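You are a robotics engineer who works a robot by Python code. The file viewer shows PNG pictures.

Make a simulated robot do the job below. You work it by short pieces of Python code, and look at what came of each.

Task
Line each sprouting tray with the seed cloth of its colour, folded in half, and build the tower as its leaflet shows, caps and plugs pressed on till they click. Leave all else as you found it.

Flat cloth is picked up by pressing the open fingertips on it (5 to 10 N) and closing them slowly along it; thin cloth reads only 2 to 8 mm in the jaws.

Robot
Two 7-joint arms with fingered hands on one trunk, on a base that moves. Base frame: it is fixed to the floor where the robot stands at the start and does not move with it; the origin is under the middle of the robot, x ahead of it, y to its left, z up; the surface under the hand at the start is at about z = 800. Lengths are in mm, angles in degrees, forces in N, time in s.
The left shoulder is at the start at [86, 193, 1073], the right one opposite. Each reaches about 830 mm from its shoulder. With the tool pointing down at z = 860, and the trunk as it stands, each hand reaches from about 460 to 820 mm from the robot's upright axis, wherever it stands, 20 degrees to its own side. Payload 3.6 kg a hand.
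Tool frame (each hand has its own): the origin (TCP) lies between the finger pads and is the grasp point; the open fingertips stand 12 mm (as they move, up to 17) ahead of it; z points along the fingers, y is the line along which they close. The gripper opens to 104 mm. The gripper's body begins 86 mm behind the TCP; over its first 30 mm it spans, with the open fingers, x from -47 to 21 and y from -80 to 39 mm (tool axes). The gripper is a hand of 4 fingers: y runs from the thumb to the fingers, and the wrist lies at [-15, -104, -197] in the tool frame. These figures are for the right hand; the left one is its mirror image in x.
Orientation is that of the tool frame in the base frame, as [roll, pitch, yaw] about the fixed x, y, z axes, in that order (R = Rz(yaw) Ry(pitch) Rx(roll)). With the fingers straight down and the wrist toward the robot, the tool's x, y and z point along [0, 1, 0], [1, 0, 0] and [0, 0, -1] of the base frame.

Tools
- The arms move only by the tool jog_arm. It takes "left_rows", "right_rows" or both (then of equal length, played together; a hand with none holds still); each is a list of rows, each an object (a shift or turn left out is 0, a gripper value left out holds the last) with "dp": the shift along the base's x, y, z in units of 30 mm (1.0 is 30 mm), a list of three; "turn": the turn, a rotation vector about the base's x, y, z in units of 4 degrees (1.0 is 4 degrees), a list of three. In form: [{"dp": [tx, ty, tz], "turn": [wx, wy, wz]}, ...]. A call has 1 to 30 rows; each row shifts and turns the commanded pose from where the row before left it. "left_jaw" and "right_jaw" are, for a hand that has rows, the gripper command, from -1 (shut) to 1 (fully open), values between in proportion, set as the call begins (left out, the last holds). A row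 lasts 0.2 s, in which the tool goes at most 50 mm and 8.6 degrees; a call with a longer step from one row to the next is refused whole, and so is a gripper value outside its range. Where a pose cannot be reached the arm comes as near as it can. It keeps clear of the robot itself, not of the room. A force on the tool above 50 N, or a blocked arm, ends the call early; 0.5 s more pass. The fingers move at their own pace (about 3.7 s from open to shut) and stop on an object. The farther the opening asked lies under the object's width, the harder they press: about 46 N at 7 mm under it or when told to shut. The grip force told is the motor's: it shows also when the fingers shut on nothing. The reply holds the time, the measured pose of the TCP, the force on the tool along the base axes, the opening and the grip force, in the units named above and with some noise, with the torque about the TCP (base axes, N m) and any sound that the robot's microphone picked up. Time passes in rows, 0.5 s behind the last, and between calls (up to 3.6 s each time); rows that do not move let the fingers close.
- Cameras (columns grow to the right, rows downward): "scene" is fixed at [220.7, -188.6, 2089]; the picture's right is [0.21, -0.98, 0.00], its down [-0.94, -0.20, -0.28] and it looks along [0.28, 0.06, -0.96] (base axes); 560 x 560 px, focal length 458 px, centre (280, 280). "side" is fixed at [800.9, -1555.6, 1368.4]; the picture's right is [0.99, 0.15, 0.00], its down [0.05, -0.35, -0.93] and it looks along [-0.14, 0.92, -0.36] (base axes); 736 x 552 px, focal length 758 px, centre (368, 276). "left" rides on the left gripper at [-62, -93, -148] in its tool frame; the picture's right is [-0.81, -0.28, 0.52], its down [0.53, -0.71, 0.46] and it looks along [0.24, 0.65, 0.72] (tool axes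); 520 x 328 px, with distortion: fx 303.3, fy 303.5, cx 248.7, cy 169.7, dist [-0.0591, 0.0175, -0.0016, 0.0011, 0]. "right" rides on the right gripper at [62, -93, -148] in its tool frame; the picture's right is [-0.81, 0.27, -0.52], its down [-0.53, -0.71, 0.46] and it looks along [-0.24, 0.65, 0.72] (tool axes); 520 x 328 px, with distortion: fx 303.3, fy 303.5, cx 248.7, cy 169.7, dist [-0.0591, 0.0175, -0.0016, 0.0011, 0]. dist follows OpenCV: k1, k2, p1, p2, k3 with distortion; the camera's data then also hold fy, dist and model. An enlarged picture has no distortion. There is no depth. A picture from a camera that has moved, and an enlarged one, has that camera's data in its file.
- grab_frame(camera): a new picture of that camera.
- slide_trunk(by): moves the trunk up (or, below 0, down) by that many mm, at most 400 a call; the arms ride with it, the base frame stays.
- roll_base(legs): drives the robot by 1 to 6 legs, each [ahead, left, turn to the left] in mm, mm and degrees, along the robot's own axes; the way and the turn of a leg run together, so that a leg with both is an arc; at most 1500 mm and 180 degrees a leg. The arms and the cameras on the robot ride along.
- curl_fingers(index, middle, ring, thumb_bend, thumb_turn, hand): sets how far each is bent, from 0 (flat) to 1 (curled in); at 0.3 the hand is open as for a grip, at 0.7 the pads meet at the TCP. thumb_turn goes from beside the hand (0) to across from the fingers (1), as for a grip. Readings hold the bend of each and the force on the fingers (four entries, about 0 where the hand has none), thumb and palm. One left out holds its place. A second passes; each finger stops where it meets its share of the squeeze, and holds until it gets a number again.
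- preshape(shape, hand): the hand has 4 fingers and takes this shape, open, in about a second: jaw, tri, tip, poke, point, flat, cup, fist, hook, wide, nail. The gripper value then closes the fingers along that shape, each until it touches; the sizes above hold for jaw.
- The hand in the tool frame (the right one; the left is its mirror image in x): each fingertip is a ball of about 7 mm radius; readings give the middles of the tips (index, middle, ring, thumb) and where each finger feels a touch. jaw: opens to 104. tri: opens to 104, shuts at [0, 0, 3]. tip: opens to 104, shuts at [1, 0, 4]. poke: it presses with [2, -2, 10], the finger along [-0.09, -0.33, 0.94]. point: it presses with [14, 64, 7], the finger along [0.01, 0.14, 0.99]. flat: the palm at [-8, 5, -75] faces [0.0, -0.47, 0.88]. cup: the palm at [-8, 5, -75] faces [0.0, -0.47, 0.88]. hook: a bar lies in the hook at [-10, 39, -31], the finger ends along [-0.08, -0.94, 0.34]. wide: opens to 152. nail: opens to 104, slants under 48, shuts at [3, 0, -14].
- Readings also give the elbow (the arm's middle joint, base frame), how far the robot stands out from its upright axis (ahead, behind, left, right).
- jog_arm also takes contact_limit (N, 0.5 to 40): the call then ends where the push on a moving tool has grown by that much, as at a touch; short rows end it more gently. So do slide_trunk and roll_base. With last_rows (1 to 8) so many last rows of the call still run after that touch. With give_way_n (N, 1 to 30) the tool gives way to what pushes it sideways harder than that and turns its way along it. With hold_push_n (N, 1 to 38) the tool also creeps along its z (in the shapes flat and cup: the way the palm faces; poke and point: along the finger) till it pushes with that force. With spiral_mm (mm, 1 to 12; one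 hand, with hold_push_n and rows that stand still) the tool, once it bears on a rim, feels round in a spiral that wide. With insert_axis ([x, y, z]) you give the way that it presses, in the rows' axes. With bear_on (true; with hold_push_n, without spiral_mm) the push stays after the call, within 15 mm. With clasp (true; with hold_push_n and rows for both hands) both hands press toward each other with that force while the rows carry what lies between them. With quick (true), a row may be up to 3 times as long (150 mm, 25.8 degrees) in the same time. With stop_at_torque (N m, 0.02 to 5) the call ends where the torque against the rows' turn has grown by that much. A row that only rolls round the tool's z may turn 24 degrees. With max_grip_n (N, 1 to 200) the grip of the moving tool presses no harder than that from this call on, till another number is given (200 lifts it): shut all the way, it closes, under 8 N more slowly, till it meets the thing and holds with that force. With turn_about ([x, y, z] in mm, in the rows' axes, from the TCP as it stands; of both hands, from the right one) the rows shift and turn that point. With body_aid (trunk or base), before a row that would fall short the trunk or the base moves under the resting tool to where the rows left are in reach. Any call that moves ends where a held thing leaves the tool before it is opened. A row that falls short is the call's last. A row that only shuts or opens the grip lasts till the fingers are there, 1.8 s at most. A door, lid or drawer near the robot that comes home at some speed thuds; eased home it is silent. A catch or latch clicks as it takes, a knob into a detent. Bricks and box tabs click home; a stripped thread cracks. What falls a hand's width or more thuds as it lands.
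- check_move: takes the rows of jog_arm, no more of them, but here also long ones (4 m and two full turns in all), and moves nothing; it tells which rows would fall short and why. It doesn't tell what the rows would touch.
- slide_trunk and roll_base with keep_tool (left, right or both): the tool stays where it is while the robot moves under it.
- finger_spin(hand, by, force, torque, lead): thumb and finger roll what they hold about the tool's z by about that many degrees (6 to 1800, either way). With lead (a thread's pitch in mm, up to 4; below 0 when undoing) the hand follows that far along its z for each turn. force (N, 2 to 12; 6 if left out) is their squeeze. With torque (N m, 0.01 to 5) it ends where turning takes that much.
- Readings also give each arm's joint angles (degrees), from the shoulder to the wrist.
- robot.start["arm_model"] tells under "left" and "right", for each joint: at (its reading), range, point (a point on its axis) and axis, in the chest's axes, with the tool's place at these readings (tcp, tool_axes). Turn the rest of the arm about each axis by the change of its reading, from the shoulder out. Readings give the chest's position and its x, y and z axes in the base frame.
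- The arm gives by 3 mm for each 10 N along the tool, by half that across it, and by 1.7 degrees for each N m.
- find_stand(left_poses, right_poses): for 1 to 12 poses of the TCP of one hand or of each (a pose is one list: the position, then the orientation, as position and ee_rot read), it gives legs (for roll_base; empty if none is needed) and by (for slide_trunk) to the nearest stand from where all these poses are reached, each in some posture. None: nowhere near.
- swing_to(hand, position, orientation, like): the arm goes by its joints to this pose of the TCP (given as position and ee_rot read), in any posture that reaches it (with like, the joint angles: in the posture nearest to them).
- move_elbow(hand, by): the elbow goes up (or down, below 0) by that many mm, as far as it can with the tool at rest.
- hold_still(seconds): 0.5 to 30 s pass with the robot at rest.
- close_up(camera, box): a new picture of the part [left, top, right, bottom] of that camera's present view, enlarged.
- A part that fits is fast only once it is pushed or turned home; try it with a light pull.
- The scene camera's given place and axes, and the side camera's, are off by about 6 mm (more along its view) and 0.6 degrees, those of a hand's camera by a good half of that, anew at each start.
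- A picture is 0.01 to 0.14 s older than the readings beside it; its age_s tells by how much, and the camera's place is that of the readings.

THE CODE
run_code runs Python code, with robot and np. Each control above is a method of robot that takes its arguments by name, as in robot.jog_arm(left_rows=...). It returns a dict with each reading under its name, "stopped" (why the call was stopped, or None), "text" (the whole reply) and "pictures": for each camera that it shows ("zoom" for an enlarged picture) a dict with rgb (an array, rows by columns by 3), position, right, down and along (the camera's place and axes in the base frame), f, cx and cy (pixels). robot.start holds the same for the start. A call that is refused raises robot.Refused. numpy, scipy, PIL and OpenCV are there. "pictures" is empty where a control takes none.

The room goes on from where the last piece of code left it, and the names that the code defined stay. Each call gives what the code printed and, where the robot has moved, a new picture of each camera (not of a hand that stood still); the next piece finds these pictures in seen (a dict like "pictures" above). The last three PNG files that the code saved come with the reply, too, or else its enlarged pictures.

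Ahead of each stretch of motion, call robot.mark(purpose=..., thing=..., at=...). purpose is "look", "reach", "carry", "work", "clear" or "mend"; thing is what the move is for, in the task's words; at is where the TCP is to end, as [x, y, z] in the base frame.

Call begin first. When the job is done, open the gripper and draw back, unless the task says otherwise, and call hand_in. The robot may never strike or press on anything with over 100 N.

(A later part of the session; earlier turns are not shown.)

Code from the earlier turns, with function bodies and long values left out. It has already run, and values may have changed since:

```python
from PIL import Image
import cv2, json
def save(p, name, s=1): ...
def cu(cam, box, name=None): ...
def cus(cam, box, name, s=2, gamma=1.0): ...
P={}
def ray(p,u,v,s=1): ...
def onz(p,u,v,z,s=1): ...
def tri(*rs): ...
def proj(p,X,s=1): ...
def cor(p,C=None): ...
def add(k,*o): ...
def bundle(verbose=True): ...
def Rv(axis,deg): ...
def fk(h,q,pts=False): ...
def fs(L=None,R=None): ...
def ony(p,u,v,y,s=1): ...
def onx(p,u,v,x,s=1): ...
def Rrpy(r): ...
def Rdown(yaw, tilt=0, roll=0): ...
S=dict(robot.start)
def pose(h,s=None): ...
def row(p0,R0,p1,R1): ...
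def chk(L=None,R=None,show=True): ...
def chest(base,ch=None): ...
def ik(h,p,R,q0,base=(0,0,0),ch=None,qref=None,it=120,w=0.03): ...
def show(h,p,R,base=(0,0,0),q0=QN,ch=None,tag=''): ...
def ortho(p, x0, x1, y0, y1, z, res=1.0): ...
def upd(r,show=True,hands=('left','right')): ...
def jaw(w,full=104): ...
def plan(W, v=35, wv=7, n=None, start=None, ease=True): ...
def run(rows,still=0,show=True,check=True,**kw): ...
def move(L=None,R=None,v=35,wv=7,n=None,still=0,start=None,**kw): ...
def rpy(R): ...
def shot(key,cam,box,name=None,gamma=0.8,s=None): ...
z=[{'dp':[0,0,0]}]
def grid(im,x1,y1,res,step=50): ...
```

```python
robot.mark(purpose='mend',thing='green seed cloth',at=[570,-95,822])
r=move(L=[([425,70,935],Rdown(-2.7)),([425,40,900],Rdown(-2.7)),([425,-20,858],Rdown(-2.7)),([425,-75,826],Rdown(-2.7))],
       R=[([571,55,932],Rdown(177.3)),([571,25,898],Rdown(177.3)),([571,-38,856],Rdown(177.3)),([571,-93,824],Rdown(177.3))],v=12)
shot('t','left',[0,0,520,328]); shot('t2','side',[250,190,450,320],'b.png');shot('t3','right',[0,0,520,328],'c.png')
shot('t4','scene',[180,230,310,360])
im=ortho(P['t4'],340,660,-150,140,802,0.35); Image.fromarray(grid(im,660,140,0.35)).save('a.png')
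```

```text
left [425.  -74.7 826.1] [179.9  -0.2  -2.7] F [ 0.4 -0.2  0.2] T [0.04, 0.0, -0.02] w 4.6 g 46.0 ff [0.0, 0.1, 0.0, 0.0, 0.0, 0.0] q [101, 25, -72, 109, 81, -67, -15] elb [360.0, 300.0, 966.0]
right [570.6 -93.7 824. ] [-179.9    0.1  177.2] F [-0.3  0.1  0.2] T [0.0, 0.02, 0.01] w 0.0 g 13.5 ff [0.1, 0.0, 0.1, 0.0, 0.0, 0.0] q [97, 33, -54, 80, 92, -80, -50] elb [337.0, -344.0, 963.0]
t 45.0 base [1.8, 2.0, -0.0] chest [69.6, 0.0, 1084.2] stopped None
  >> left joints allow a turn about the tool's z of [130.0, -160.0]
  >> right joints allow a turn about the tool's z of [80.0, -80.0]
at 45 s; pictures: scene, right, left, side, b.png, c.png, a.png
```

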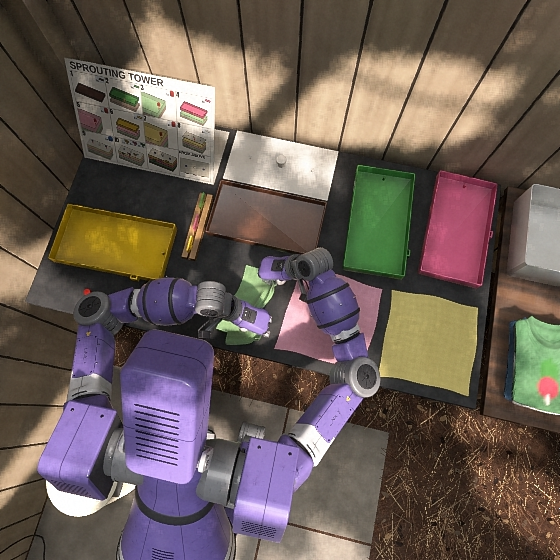

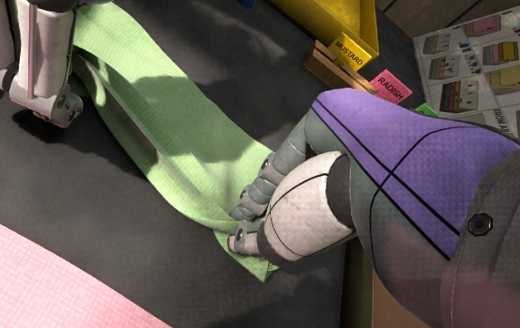

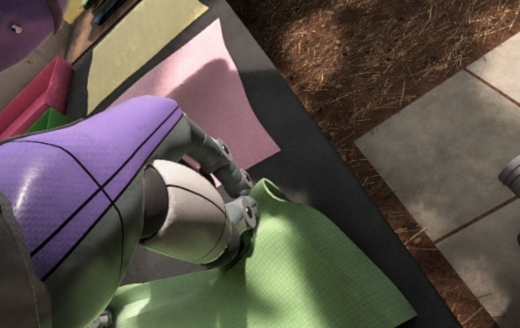

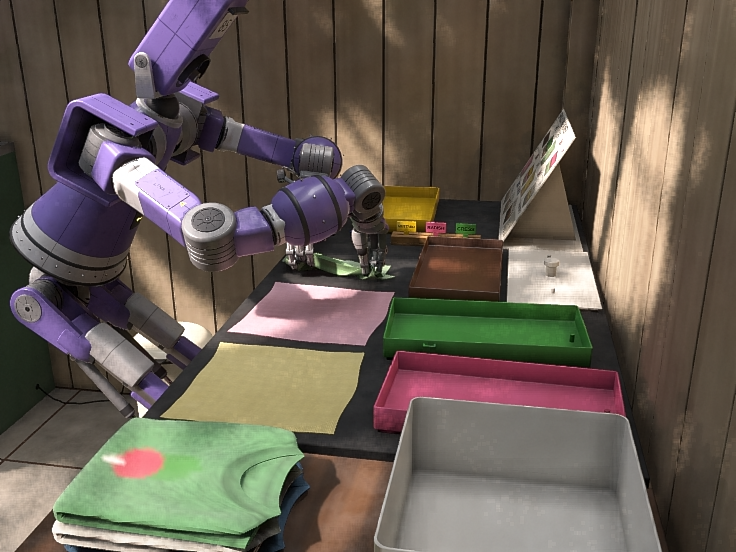

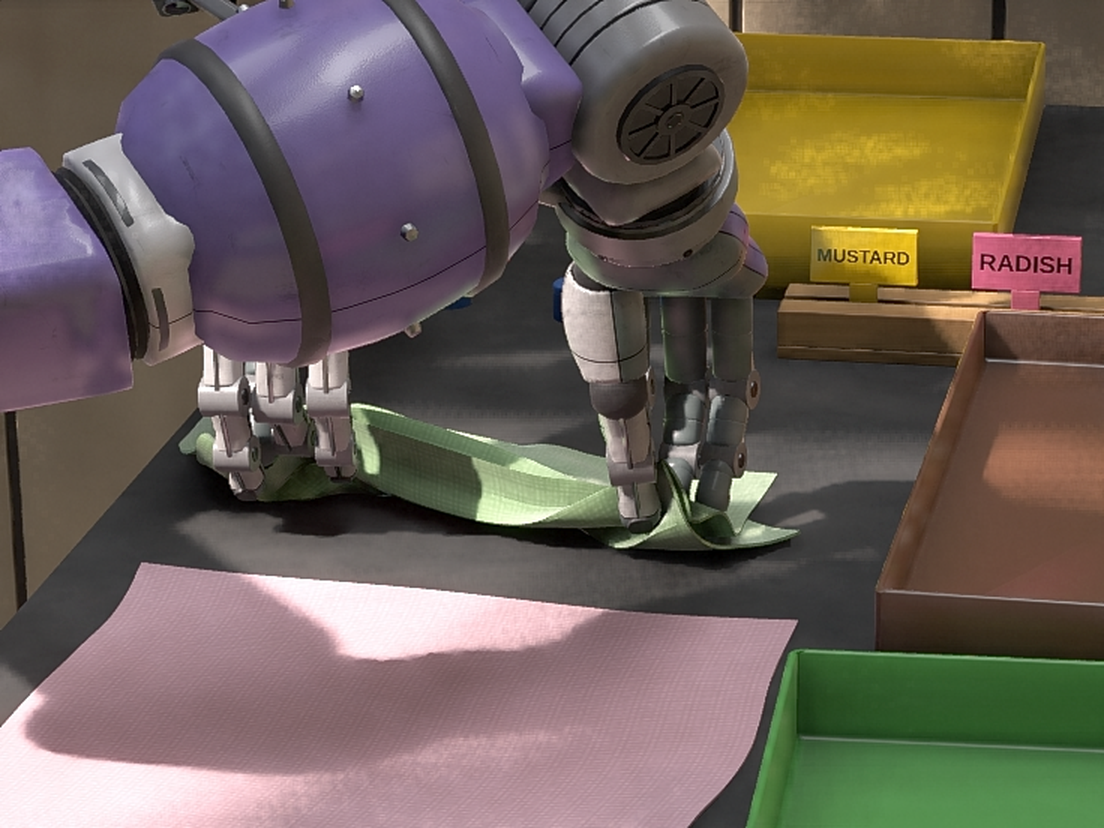

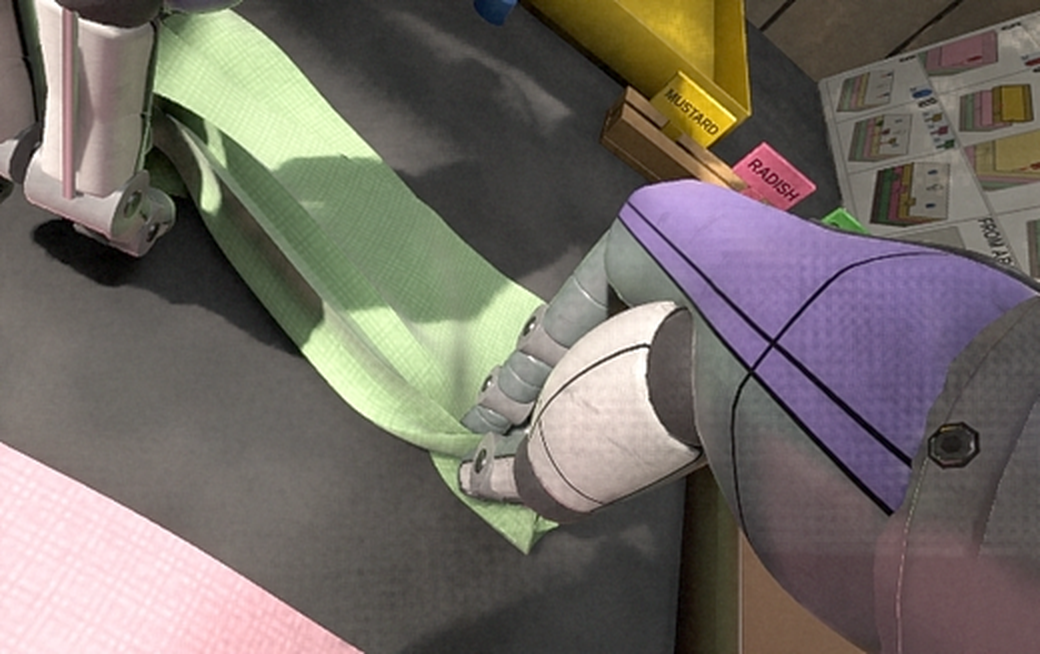

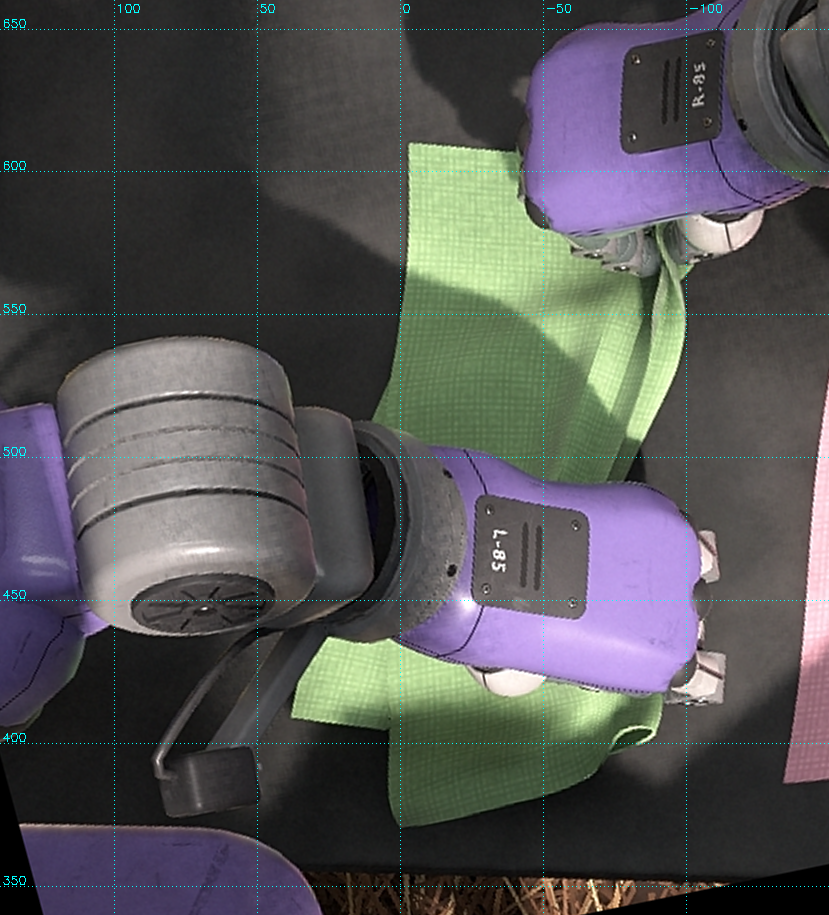

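```python
robot.mark(purpose='mend',thing='green seed cloth',at=[585,-27,850])
r=upd(robot.jog_arm(left_rows=z*7,right_rows=z*7,left_jaw=jaw(30),right_jaw=jaw(32),max_grip_n=14),show=False)
r=move(L=[([424,-74,856],Rdown(-2)),([405,-45,862],Rdown(8)),([386,-20,850],Rdown(15))],R=[([571,-92,856],Rdown(175)),([578,-60,862],Rdown(155)),([584,-29,850],Rdown(135))],v=15)
shot('t','left',[120,60,440,328],'b.png'); shot('t3','right',[60,60,380,328],'c.png')
shot('t4','scene',[180,230,310,360])
im=ortho(P['t4'],340,660,-150,140,802,0.35); Image.fromarray(grid(im,660,140,0.35)).save('a.png')
```

```text
left [385.8 -20.5 849.2] [-179.8   -0.1   15.1] F [-0.1 -0.1  0. ] T [0.01, -0.02, 0.01] w 30.9 g 0.1 ff [0.1, 0.1, 0.0, 0.0, 0.1, 0.1] q [101, 38, -70, 130, 70, -69, 13] elb [332.0, 362.0, 977.0]
right [584.4 -28.5 850. ] [179.9   0.1 135. ] F [-0.2 -0.3  0. ] T [0.03, -0.03, 0.01] w 33.0 g 0.1 ff [0.0, 0.0, 0.0, 0.1, 0.0, 0.0] q [98, 30, -59, 97, 62, -72, 12] elb [347.0, -329.0, 965.0]
t 49.8 base [1.8, 2.0, -0.0] chest [69.7, 0.0, 1084.2] stopped None
  >> left joints allow a turn about the tool's z of [80.0, -130.0]
  >> right joints allow a turn about the tool's z of [160.0, -100.0]
at 50 s; pictures: scene, right, left, side, b.png, c.png, a.png
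```

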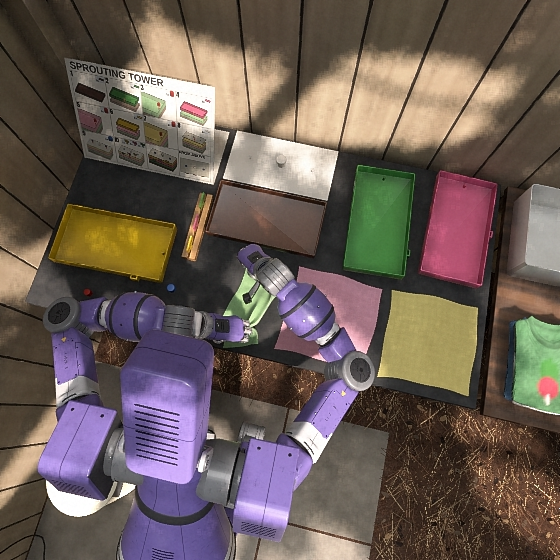

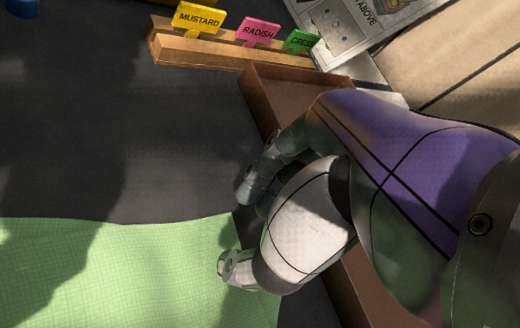

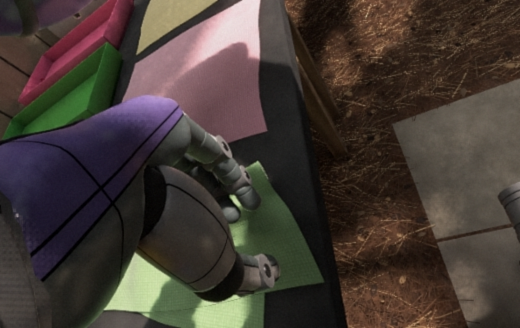

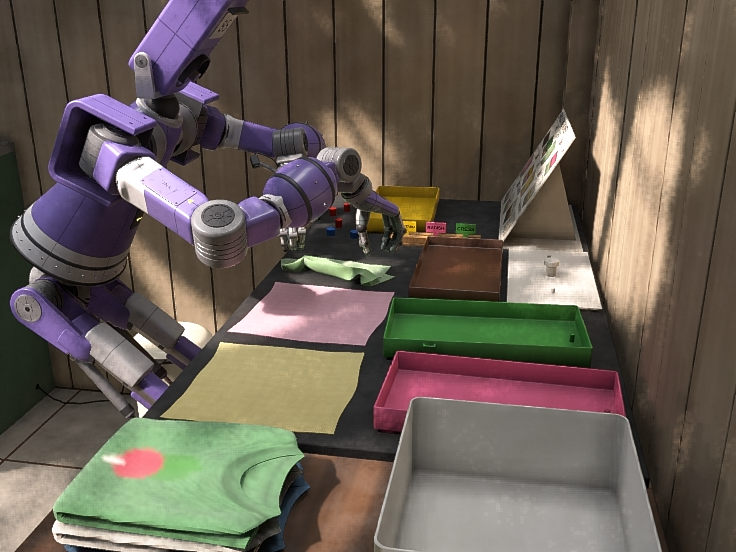

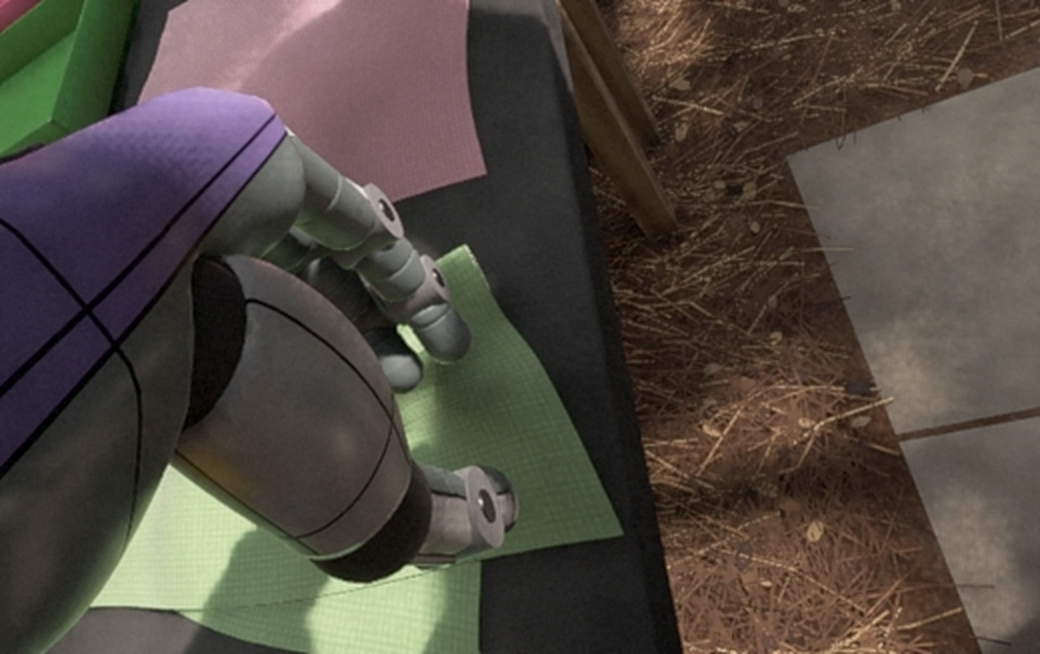

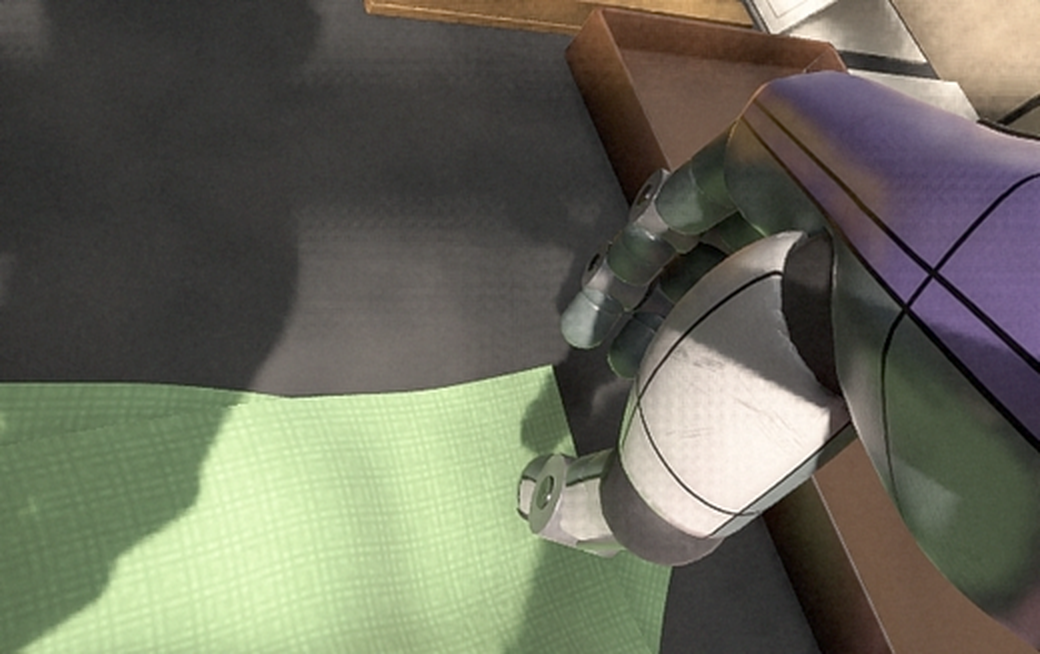

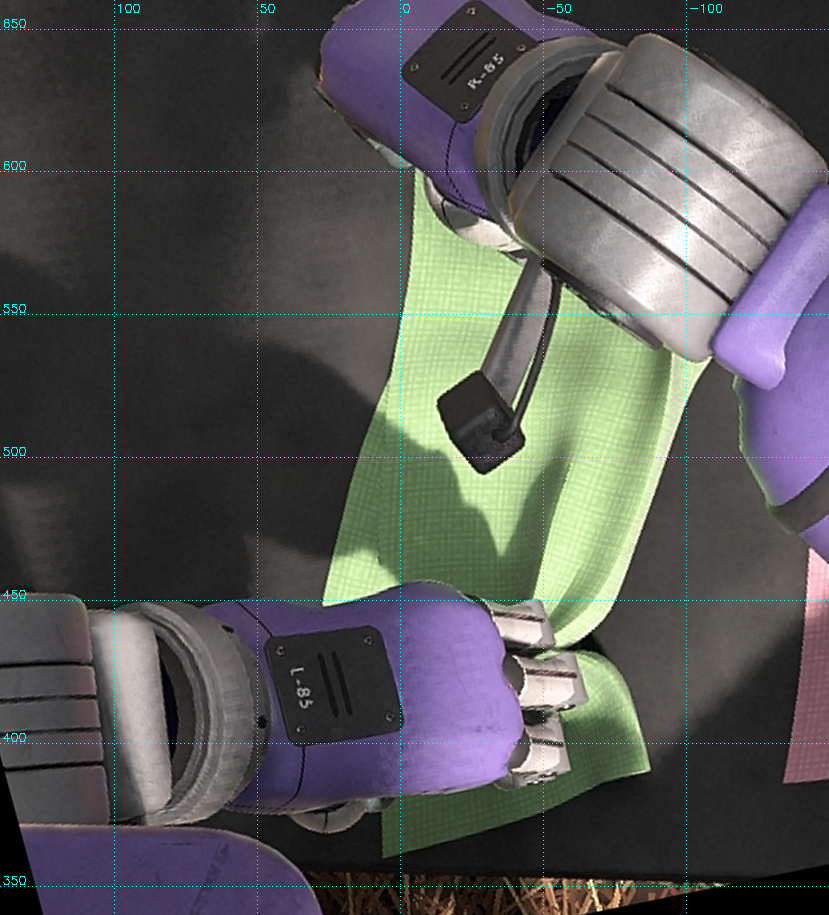

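```python
q=cor(P['t3']); print([onz(q,*uv,802,2) for uv in [(552,365),(245,397),(590,550),(640,630),(670,570)]])
q=cor(P['t']); print([onz(q,*uv,801.5,2) for uv in [(622,535),(480,560),(480,650)]], 'leg',onz(q,660,240,0,2),onz(q,678,228,0,2),onz(q,655,145,0,2))
shot('t3','right',[130,150,350,328])
im=ortho(P['t3'],490,640,-120,40,802,0.2); a=im.astype(float); g=a.mean(2); g=np.clip((g-cv2.GaussianBlur(g,(0,0),25))*4+128,0,255); g=cv2.GaussianBlur(g,(0,0),2)
Image.fromarray(grid(np.repeat(g[...,None],3,2).astype(np.uint8),640,40,0.2,25)).save('a.png')
shot('t2','side',[270,235,410,305],'b.png',1.3)
```

```text
[array([609.7,  -6.1, 802. ]), array([516.7,   6.3, 802. ]), array([598. , -63.9, 802. ]), array([604.4, -90.2, 802. ]), array([623.2, -79.8, 802. ])]
[array([362.6,   7.8, 801.5]), array([406.2,   7.2, 801.5]), array([408.6,  30.4, 801.5])] leg [ 453.7 -599.9   -0. ] [ 422.  -609.9    0. ] [ 418.2 -787.3   -0. ]
at 50 s; pictures: a.png, b.png
```

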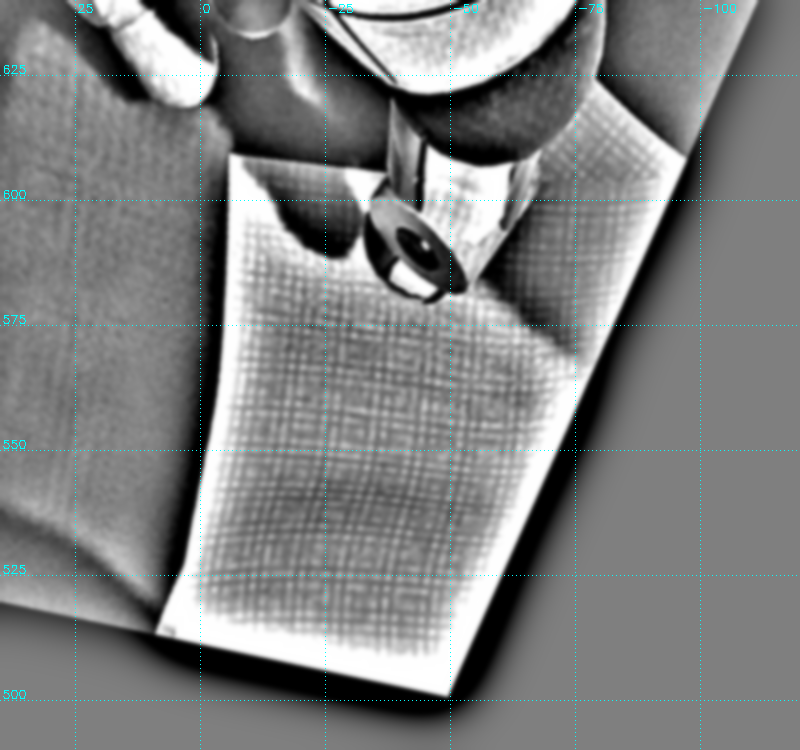

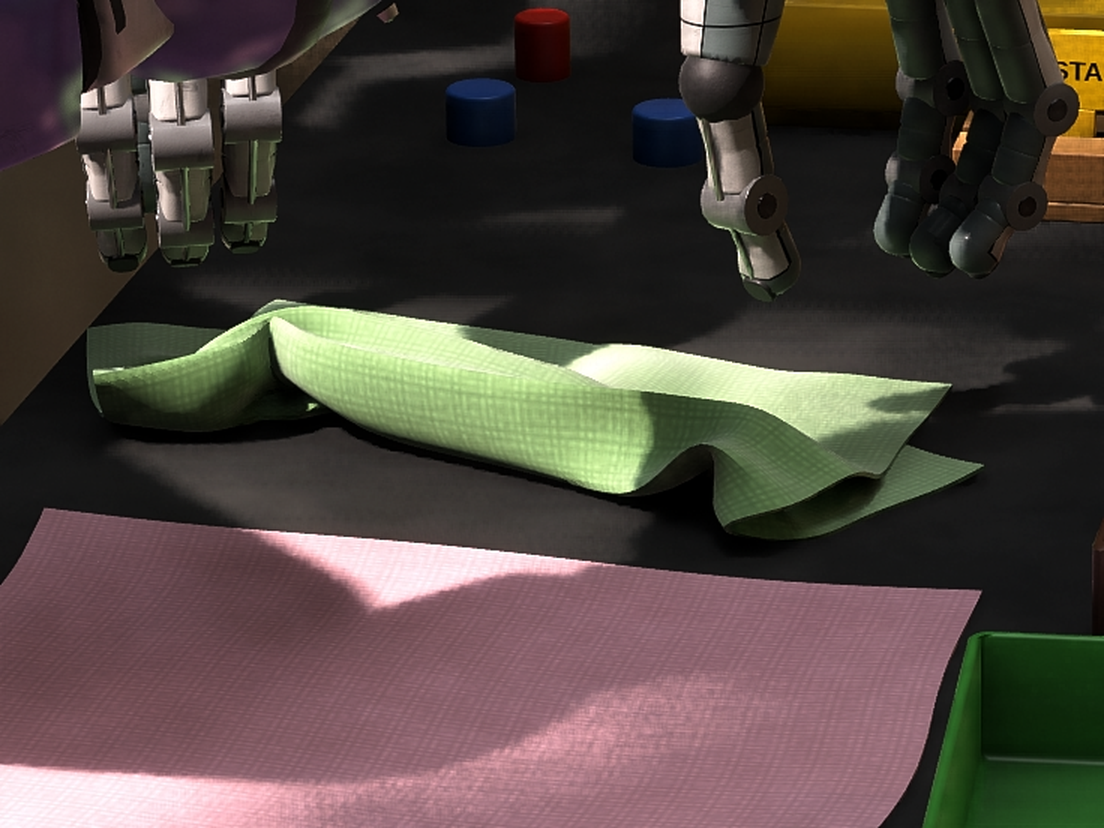

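```python
robot.mark(purpose='mend',thing='green seed cloth',at=[589,-25,812])
r=move(L=[([382,-23,828],Rdown(20)),([382,-23,814],Rdown(20))],R=[([588,-25,828],Rdown(135)),([588,-25,814],Rdown(135))],v=12,right_jaw=jaw(28),show=False)
r=upd(robot.jog_arm(left_rows=z*5,right_rows=z*5,hold_push_n=6))
r=upd(robot.jog_arm(left_rows=z*10,right_rows=z*10,hold_push_n=6,left_jaw=jaw(1),right_jaw=jaw(1),max_grip_n=14))
print(S['left_fingertips'],S['right_fingertips'])
shot('t','left',[150,130,400,328],'a.png'); shot('t3','right',[130,130,380,328],'c.png'); shot('t2','side',[270,220,410,305],'b.png',1.0)
```

```text
left [381.9 -23.6 813.5] [179.7  -0.2  19.8] F [ 0.8 -0.1  6.1] T [-0.06, -0.07, 0.02] w 28.5 g 0.1 ff [0.0, 0.0, 0.0, 0.1, 0.0, 0.0] q [96, 38, -73, 131, 60, -68, 18] elb [322.0, 362.0, 954.0]
right [587.7 -24.6 813.8] [179.9   0.1 135. ] F [-0.8 -0.1  6.5] T [-0.08, 0.12, 0.0] w 27.0 g 0.0 ff [0.0, 0.1, 0.0, 0.0, 0.1, 0.0] q [95, 30, -60, 94, 59, -68, 10] elb [342.0, -324.0, 948.0]
t 52.8 base [1.8, 2.0, -0.0] chest [69.0, 0.1, 1084.2] stopped None
  >> left_mean force [0.43, -0.06, 4.91]
  >> right_mean force [-0.48, -0.37, 5.09]
  >> left joints allow a turn about the tool's z of [80.0, -130.0]
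  >> right joints allow a turn about the tool's z of [160.0, -90.0]
left [382.4 -23.7 813. ] [-179.9    0.    19.7] F [-0.7 -1.2  5.2] T [-0.04, 0.03, -0.01] w 0.0 g 0.1 ff [0.0, 0.1, 0.0, 0.1, 0.0, 0.1] q [96, 38, -73, 131, 61, -68, 18] elb [322.0, 361.0, 954.0]
right [588.  -25.5 813.9] [179.9   0.1 135.1] F [-0.1 -0.3  0. ] T [0.04, -0.01, 0.01] w 0.0 g 13.7 ff [0.0, 0.0, 0.1, 0.1, 0.0, 0.0] q [95, 30, -60, 94, 59, -69, 10] elb [341.0, -325.0, 948.0]
t 55.0 base [1.8, 2.0, -0.0] chest [69.6, -0.1, 1084.3] stopped stopped in row 1 (left hand): the held thing left the tool; the commanded pose is now the measured one
  >> left joints allow a turn about the tool's z of [80.0, -130.0]
  >> right joints allow a turn about the tool's z of [160.0, -90.0]
  >> stopped in row 1 (left hand) the held thing left the tool; the commanded pose is now the measured one
[[-6.7, 10.0, 4.9], [10.2, 3.4, 4.7], [27.7, 1.6, 0.5], [-0.9, -5.1, 4.2]] [[7.0, -3.3, 1.9], [-9.8, -1.8, 1.9], [-27.7, -0.5, 0.8], [-1.0, -8.4, 1.7]]
at 55 s; pictures: scene, right, left, side, a.png, c.png, b.png
```

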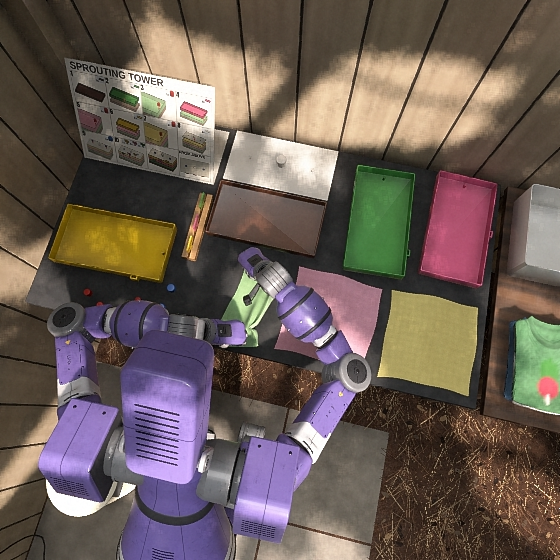

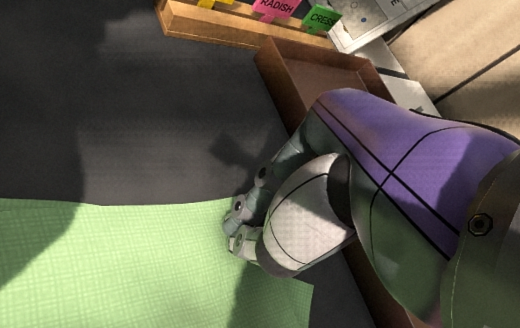

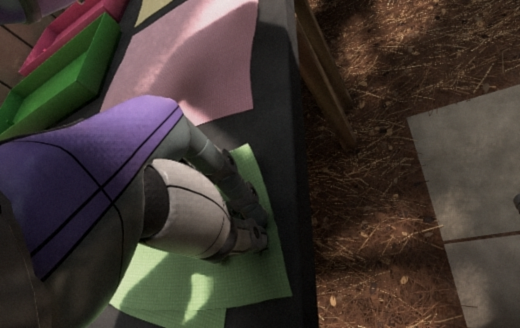

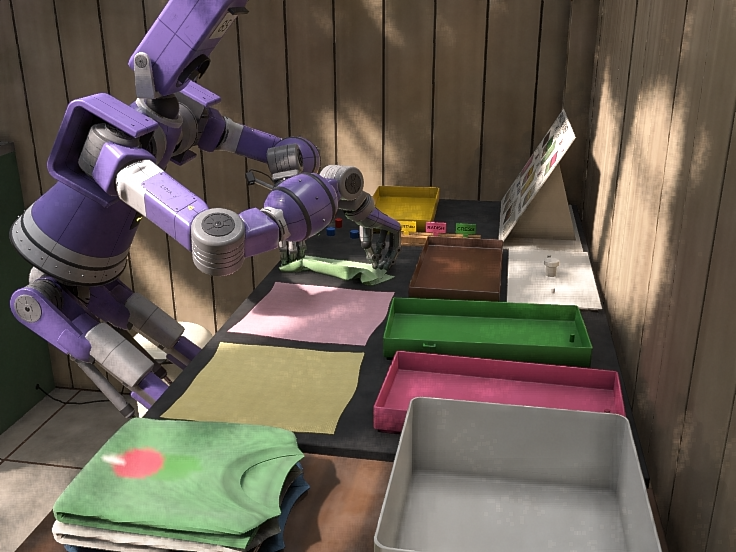

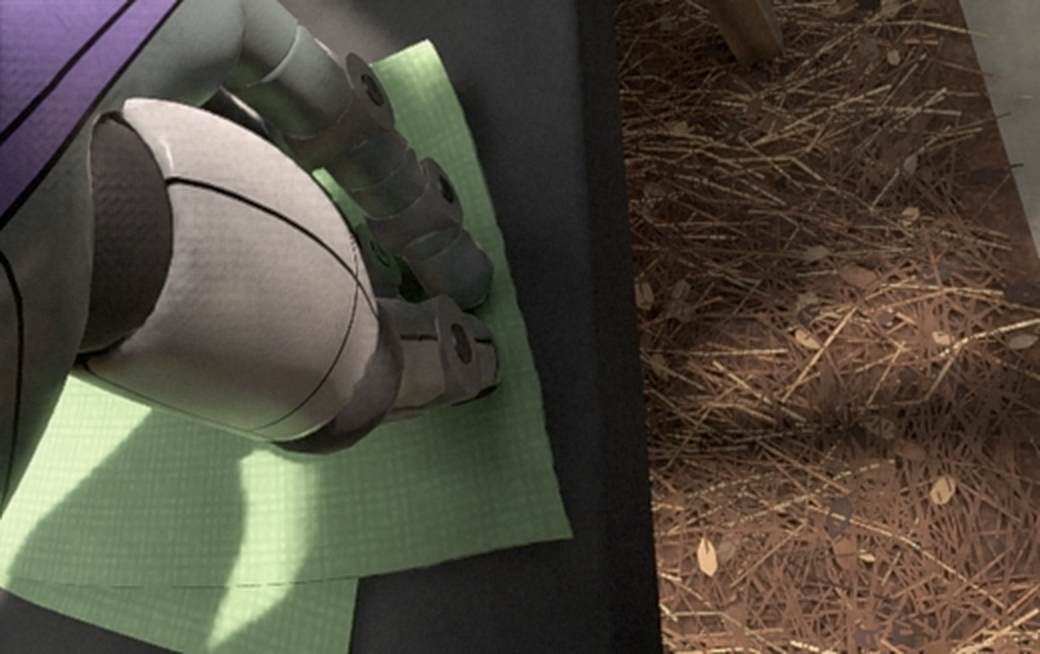

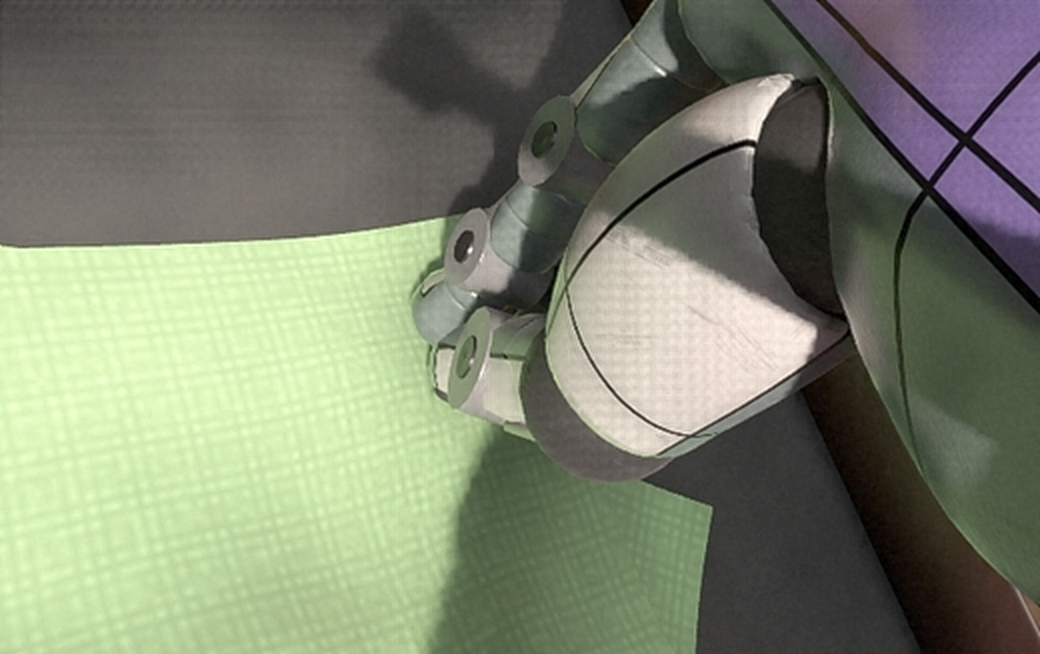

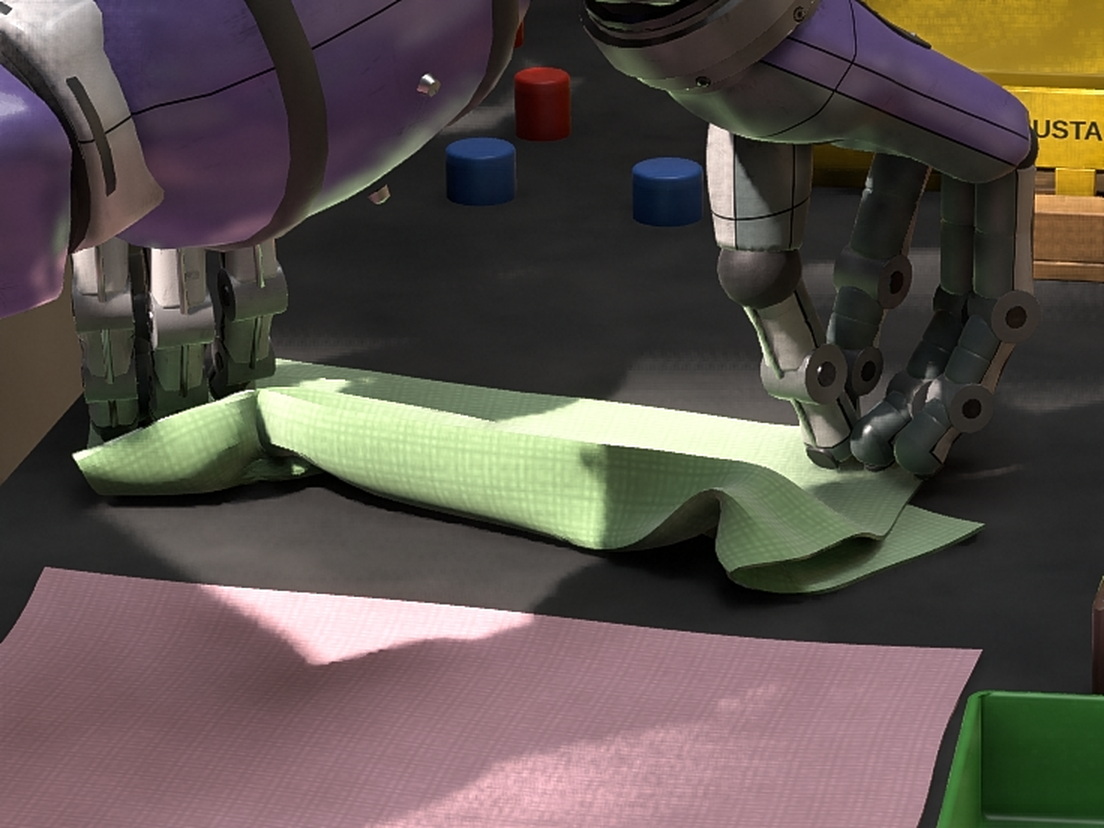

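```python
robot.mark(purpose='mend',thing='green seed cloth',at=[580,-44,812])
r=move(L=[([383,-24,830],Rdown(18)),([392,-32,838],Rdown(11))],R=[([588,-26,830],Rdown(140)),([579,-43,838],Rdown(176))],n=11,left_jaw=jaw(56),right_jaw=jaw(56),show=False)
r=move(L=[([392,-32,814],Rdown(11))],R=[([579,-43,814],Rdown(176))],v=8,show=False)
r=upd(robot.jog_arm(left_rows=z*6,right_rows=z*6,hold_push_n=8))
shot('t','left',[150,130,400,328],'a.png'); shot('t3','right',[130,130,380,328],'c.png'); shot('t2','side',[270,220,410,305],'b.png',1.0)
```

```text
left [392.8 -31.8 813.5] [179.4   0.1  11.1] F [-0.6  0.9  6.9] T [-0.19, -0.11, 0.02] w 56.2 g 0.0 ff [0.1, 0.1, 0.1, 0.1, 0.0, 0.1] q [96, 36, -73, 125, 69, -65, 5] elb [328.0, 354.0, 956.0]
right [578.7 -42.5 812.9] [-179.7    0.1  175.8] F [ 1.1 -0.2  7.5] T [-0.13, 0.0, -0.01] w 57.0 g 0.1 ff [0.1, 0.0, 0.0, 0.0, 0.0, 0.0] q [97, 26, -56, 77, 87, -77, -46] elb [353.0, -309.0, 957.0]
t 60.9 base [1.8, 2.0, -0.0] chest [69.1, 0.2, 1084.3] stopped None
  >> left_mean force [0.14, 0.33, 6.72]
  >> right_mean force [-0.08, -0.6, 7.02]
  >> left joints allow a turn about the tool's z of [190.0, -140.0]
  >> right joints allow a turn about the tool's z of [210.0, -60.0]
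at 61 s; pictures: scene, right, left, side, a.png, c.png, b.png
```

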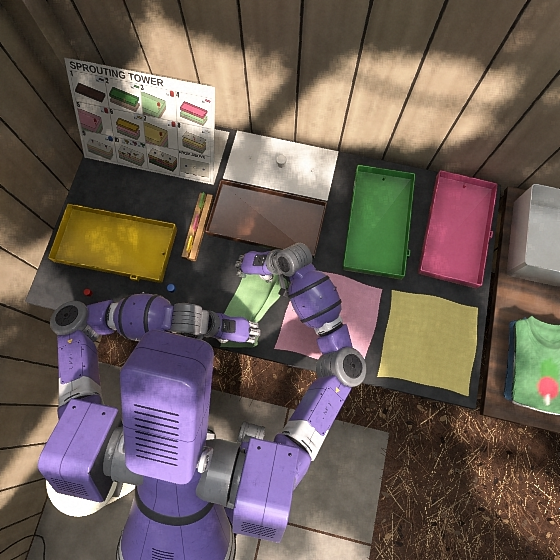

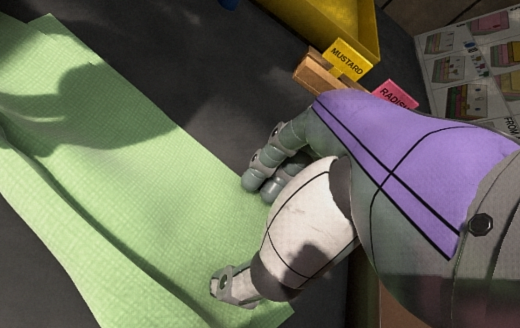

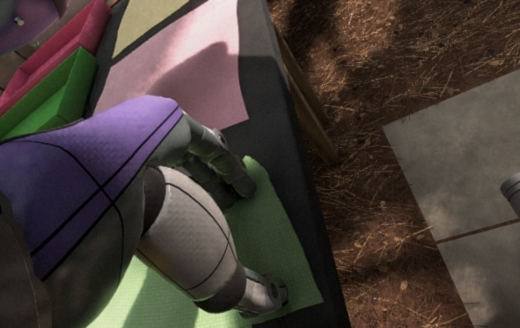

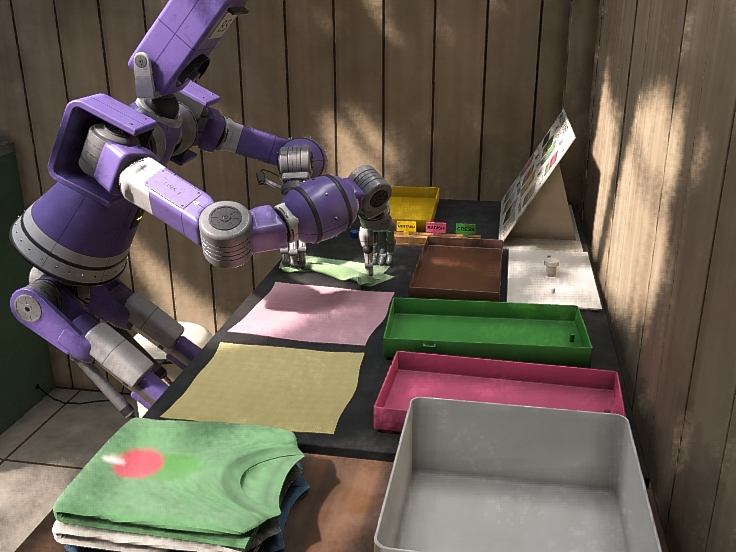

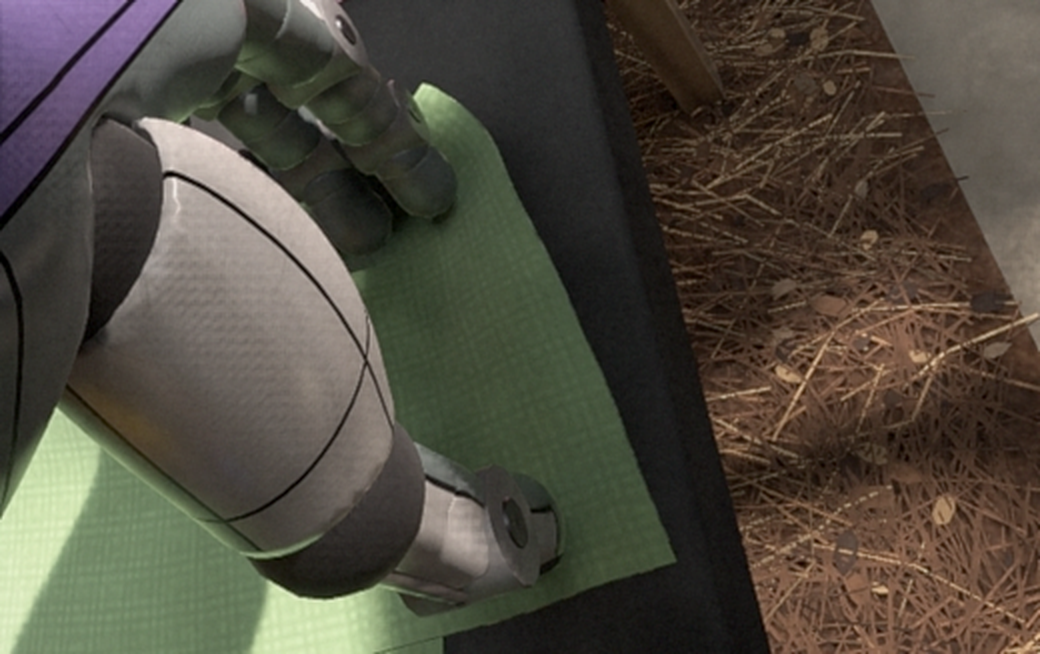

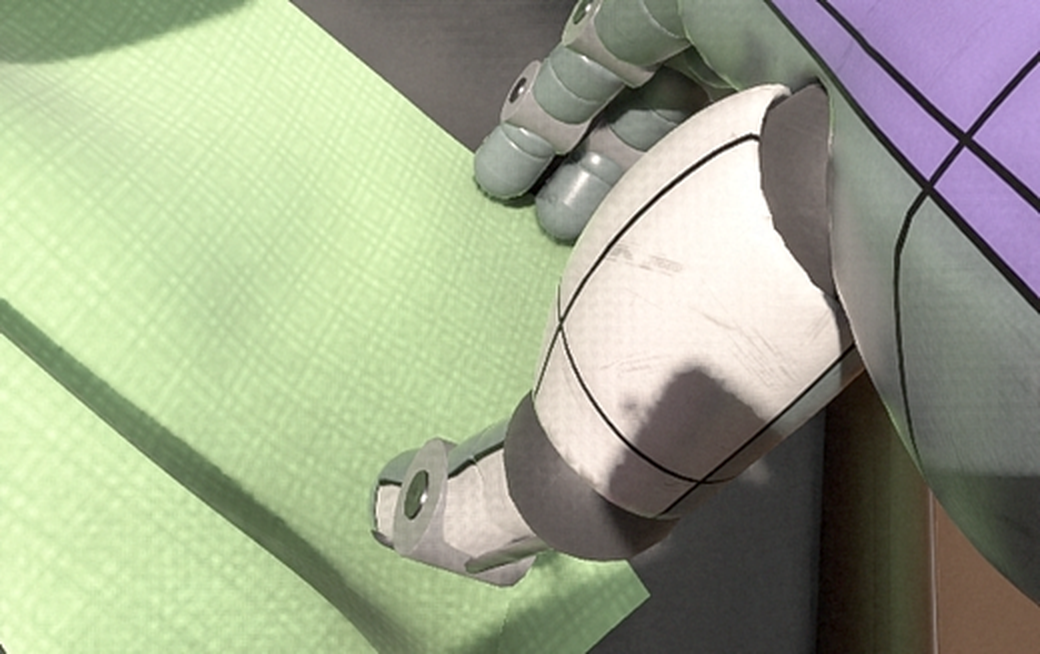

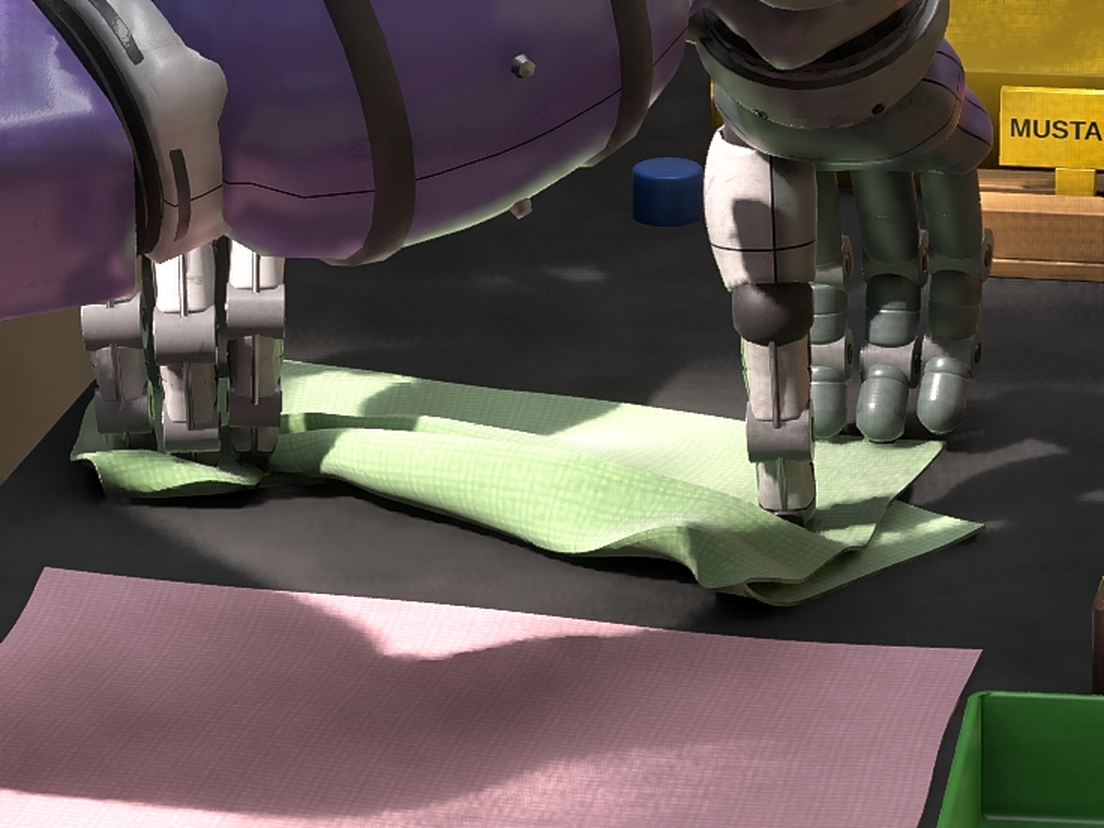

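```python
r=upd(robot.jog_arm(left_rows=[{'turn':[-0.18,0,0]}]+z*2,right_rows=[{'turn':[-0.15,0,0]}]+z*2,hold_push_n=8))
r=upd(robot.jog_arm(left_rows=z*12,right_rows=z*12,hold_push_n=8,left_jaw=jaw(1),right_jaw=jaw(1),max_grip_n=18))
print(S['left_fingertips'],S['right_fingertips'])
shot('t','left',[150,130,400,328],'a.png'); shot('t3','right',[130,130,380,328],'c.png'); shot('t2','side',[270,220,410,305],'b.png',1.0)
```

```text
left [392.4 -31.8 813.2] [178.9   0.2  11.1] F [-0.4  0.5  8.6] T [0.14, -0.06, 0.04] w 56.8 g 0.1 ff [0.0, 0.0, 0.0, 0.0, 0.0, 0.1] q [96, 36, -73, 125, 69, -64, 5] elb [327.0, 355.0, 955.0]
right [578.5 -42.3 812.6] [-179.7    0.3  176. ] F [-0.7 -0.9  6.2] T [0.22, -0.07, 0.03] w 55.7 g 0.1 ff [0.0, 0.0, 0.0, 0.0, 0.0, 0.1] q [97, 26, -56, 77, 87, -77, -46] elb [353.0, -309.0, 957.0]
t 62.0 base [1.8, 2.0, -0.0] chest [68.8, 0.1, 1084.3] stopped None
  >> left_mean force [-0.53, 0.58, 7.74]
  >> right_mean force [0.19, -0.89, 7.02]
  >> left joints allow a turn about the tool's z of [190.0, -140.0]
  >> right joints allow a turn about the tool's z of [210.0, -60.0]
left [392.7 -30.2 813.2] [179.3   0.3  11.1] F [0.  2.7 7.3] T [0.16, 0.01, -0.01] w 0.0 g 18.1 ff [0.0, 0.0, 0.0, 0.0, 0.0, 0.0] q [96, 36, -72, 125, 69, -65, 5] elb [327.0, 355.0, 955.0]
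right [577.7 -41.  812.5] [-179.7    0.2  176.1] F [-0.9  1.9  8.7] T [0.11, 0.0, -0.01] w 12.6 g 17.7 ff [0.0, 0.0, 0.1, 0.0, 0.0, 0.1] q [97, 26, -56, 77, 87, -77, -46] elb [353.0, -309.0, 956.0]
t 67.1 base [1.8, 2.0, -0.0] chest [68.7, 0.5, 1084.3] stopped None
  >> left_mean force [0.06, 3.42, 7.94]
  >> right_mean force [-0.09, 1.52, 8.61]
  >> left joints allow a turn about the tool's z of [190.0, -140.0]
  >> right joints allow a turn about the tool's z of [210.0, -60.0]
[[-7.4, -3.9, 1.5], [10.8, -1.1, 3.2], [27.8, 0.2, -0.4], [-0.2, -17.8, 3.0]] [[5.2, 11.9, 4.6], [-11.6, 15.9, 0.9], [-27.5, 11.2, 0.5], [1.6, -2.1, -0.1]]
at 67 s; pictures: scene, right, left, side, a.png, c.png, b.png
```

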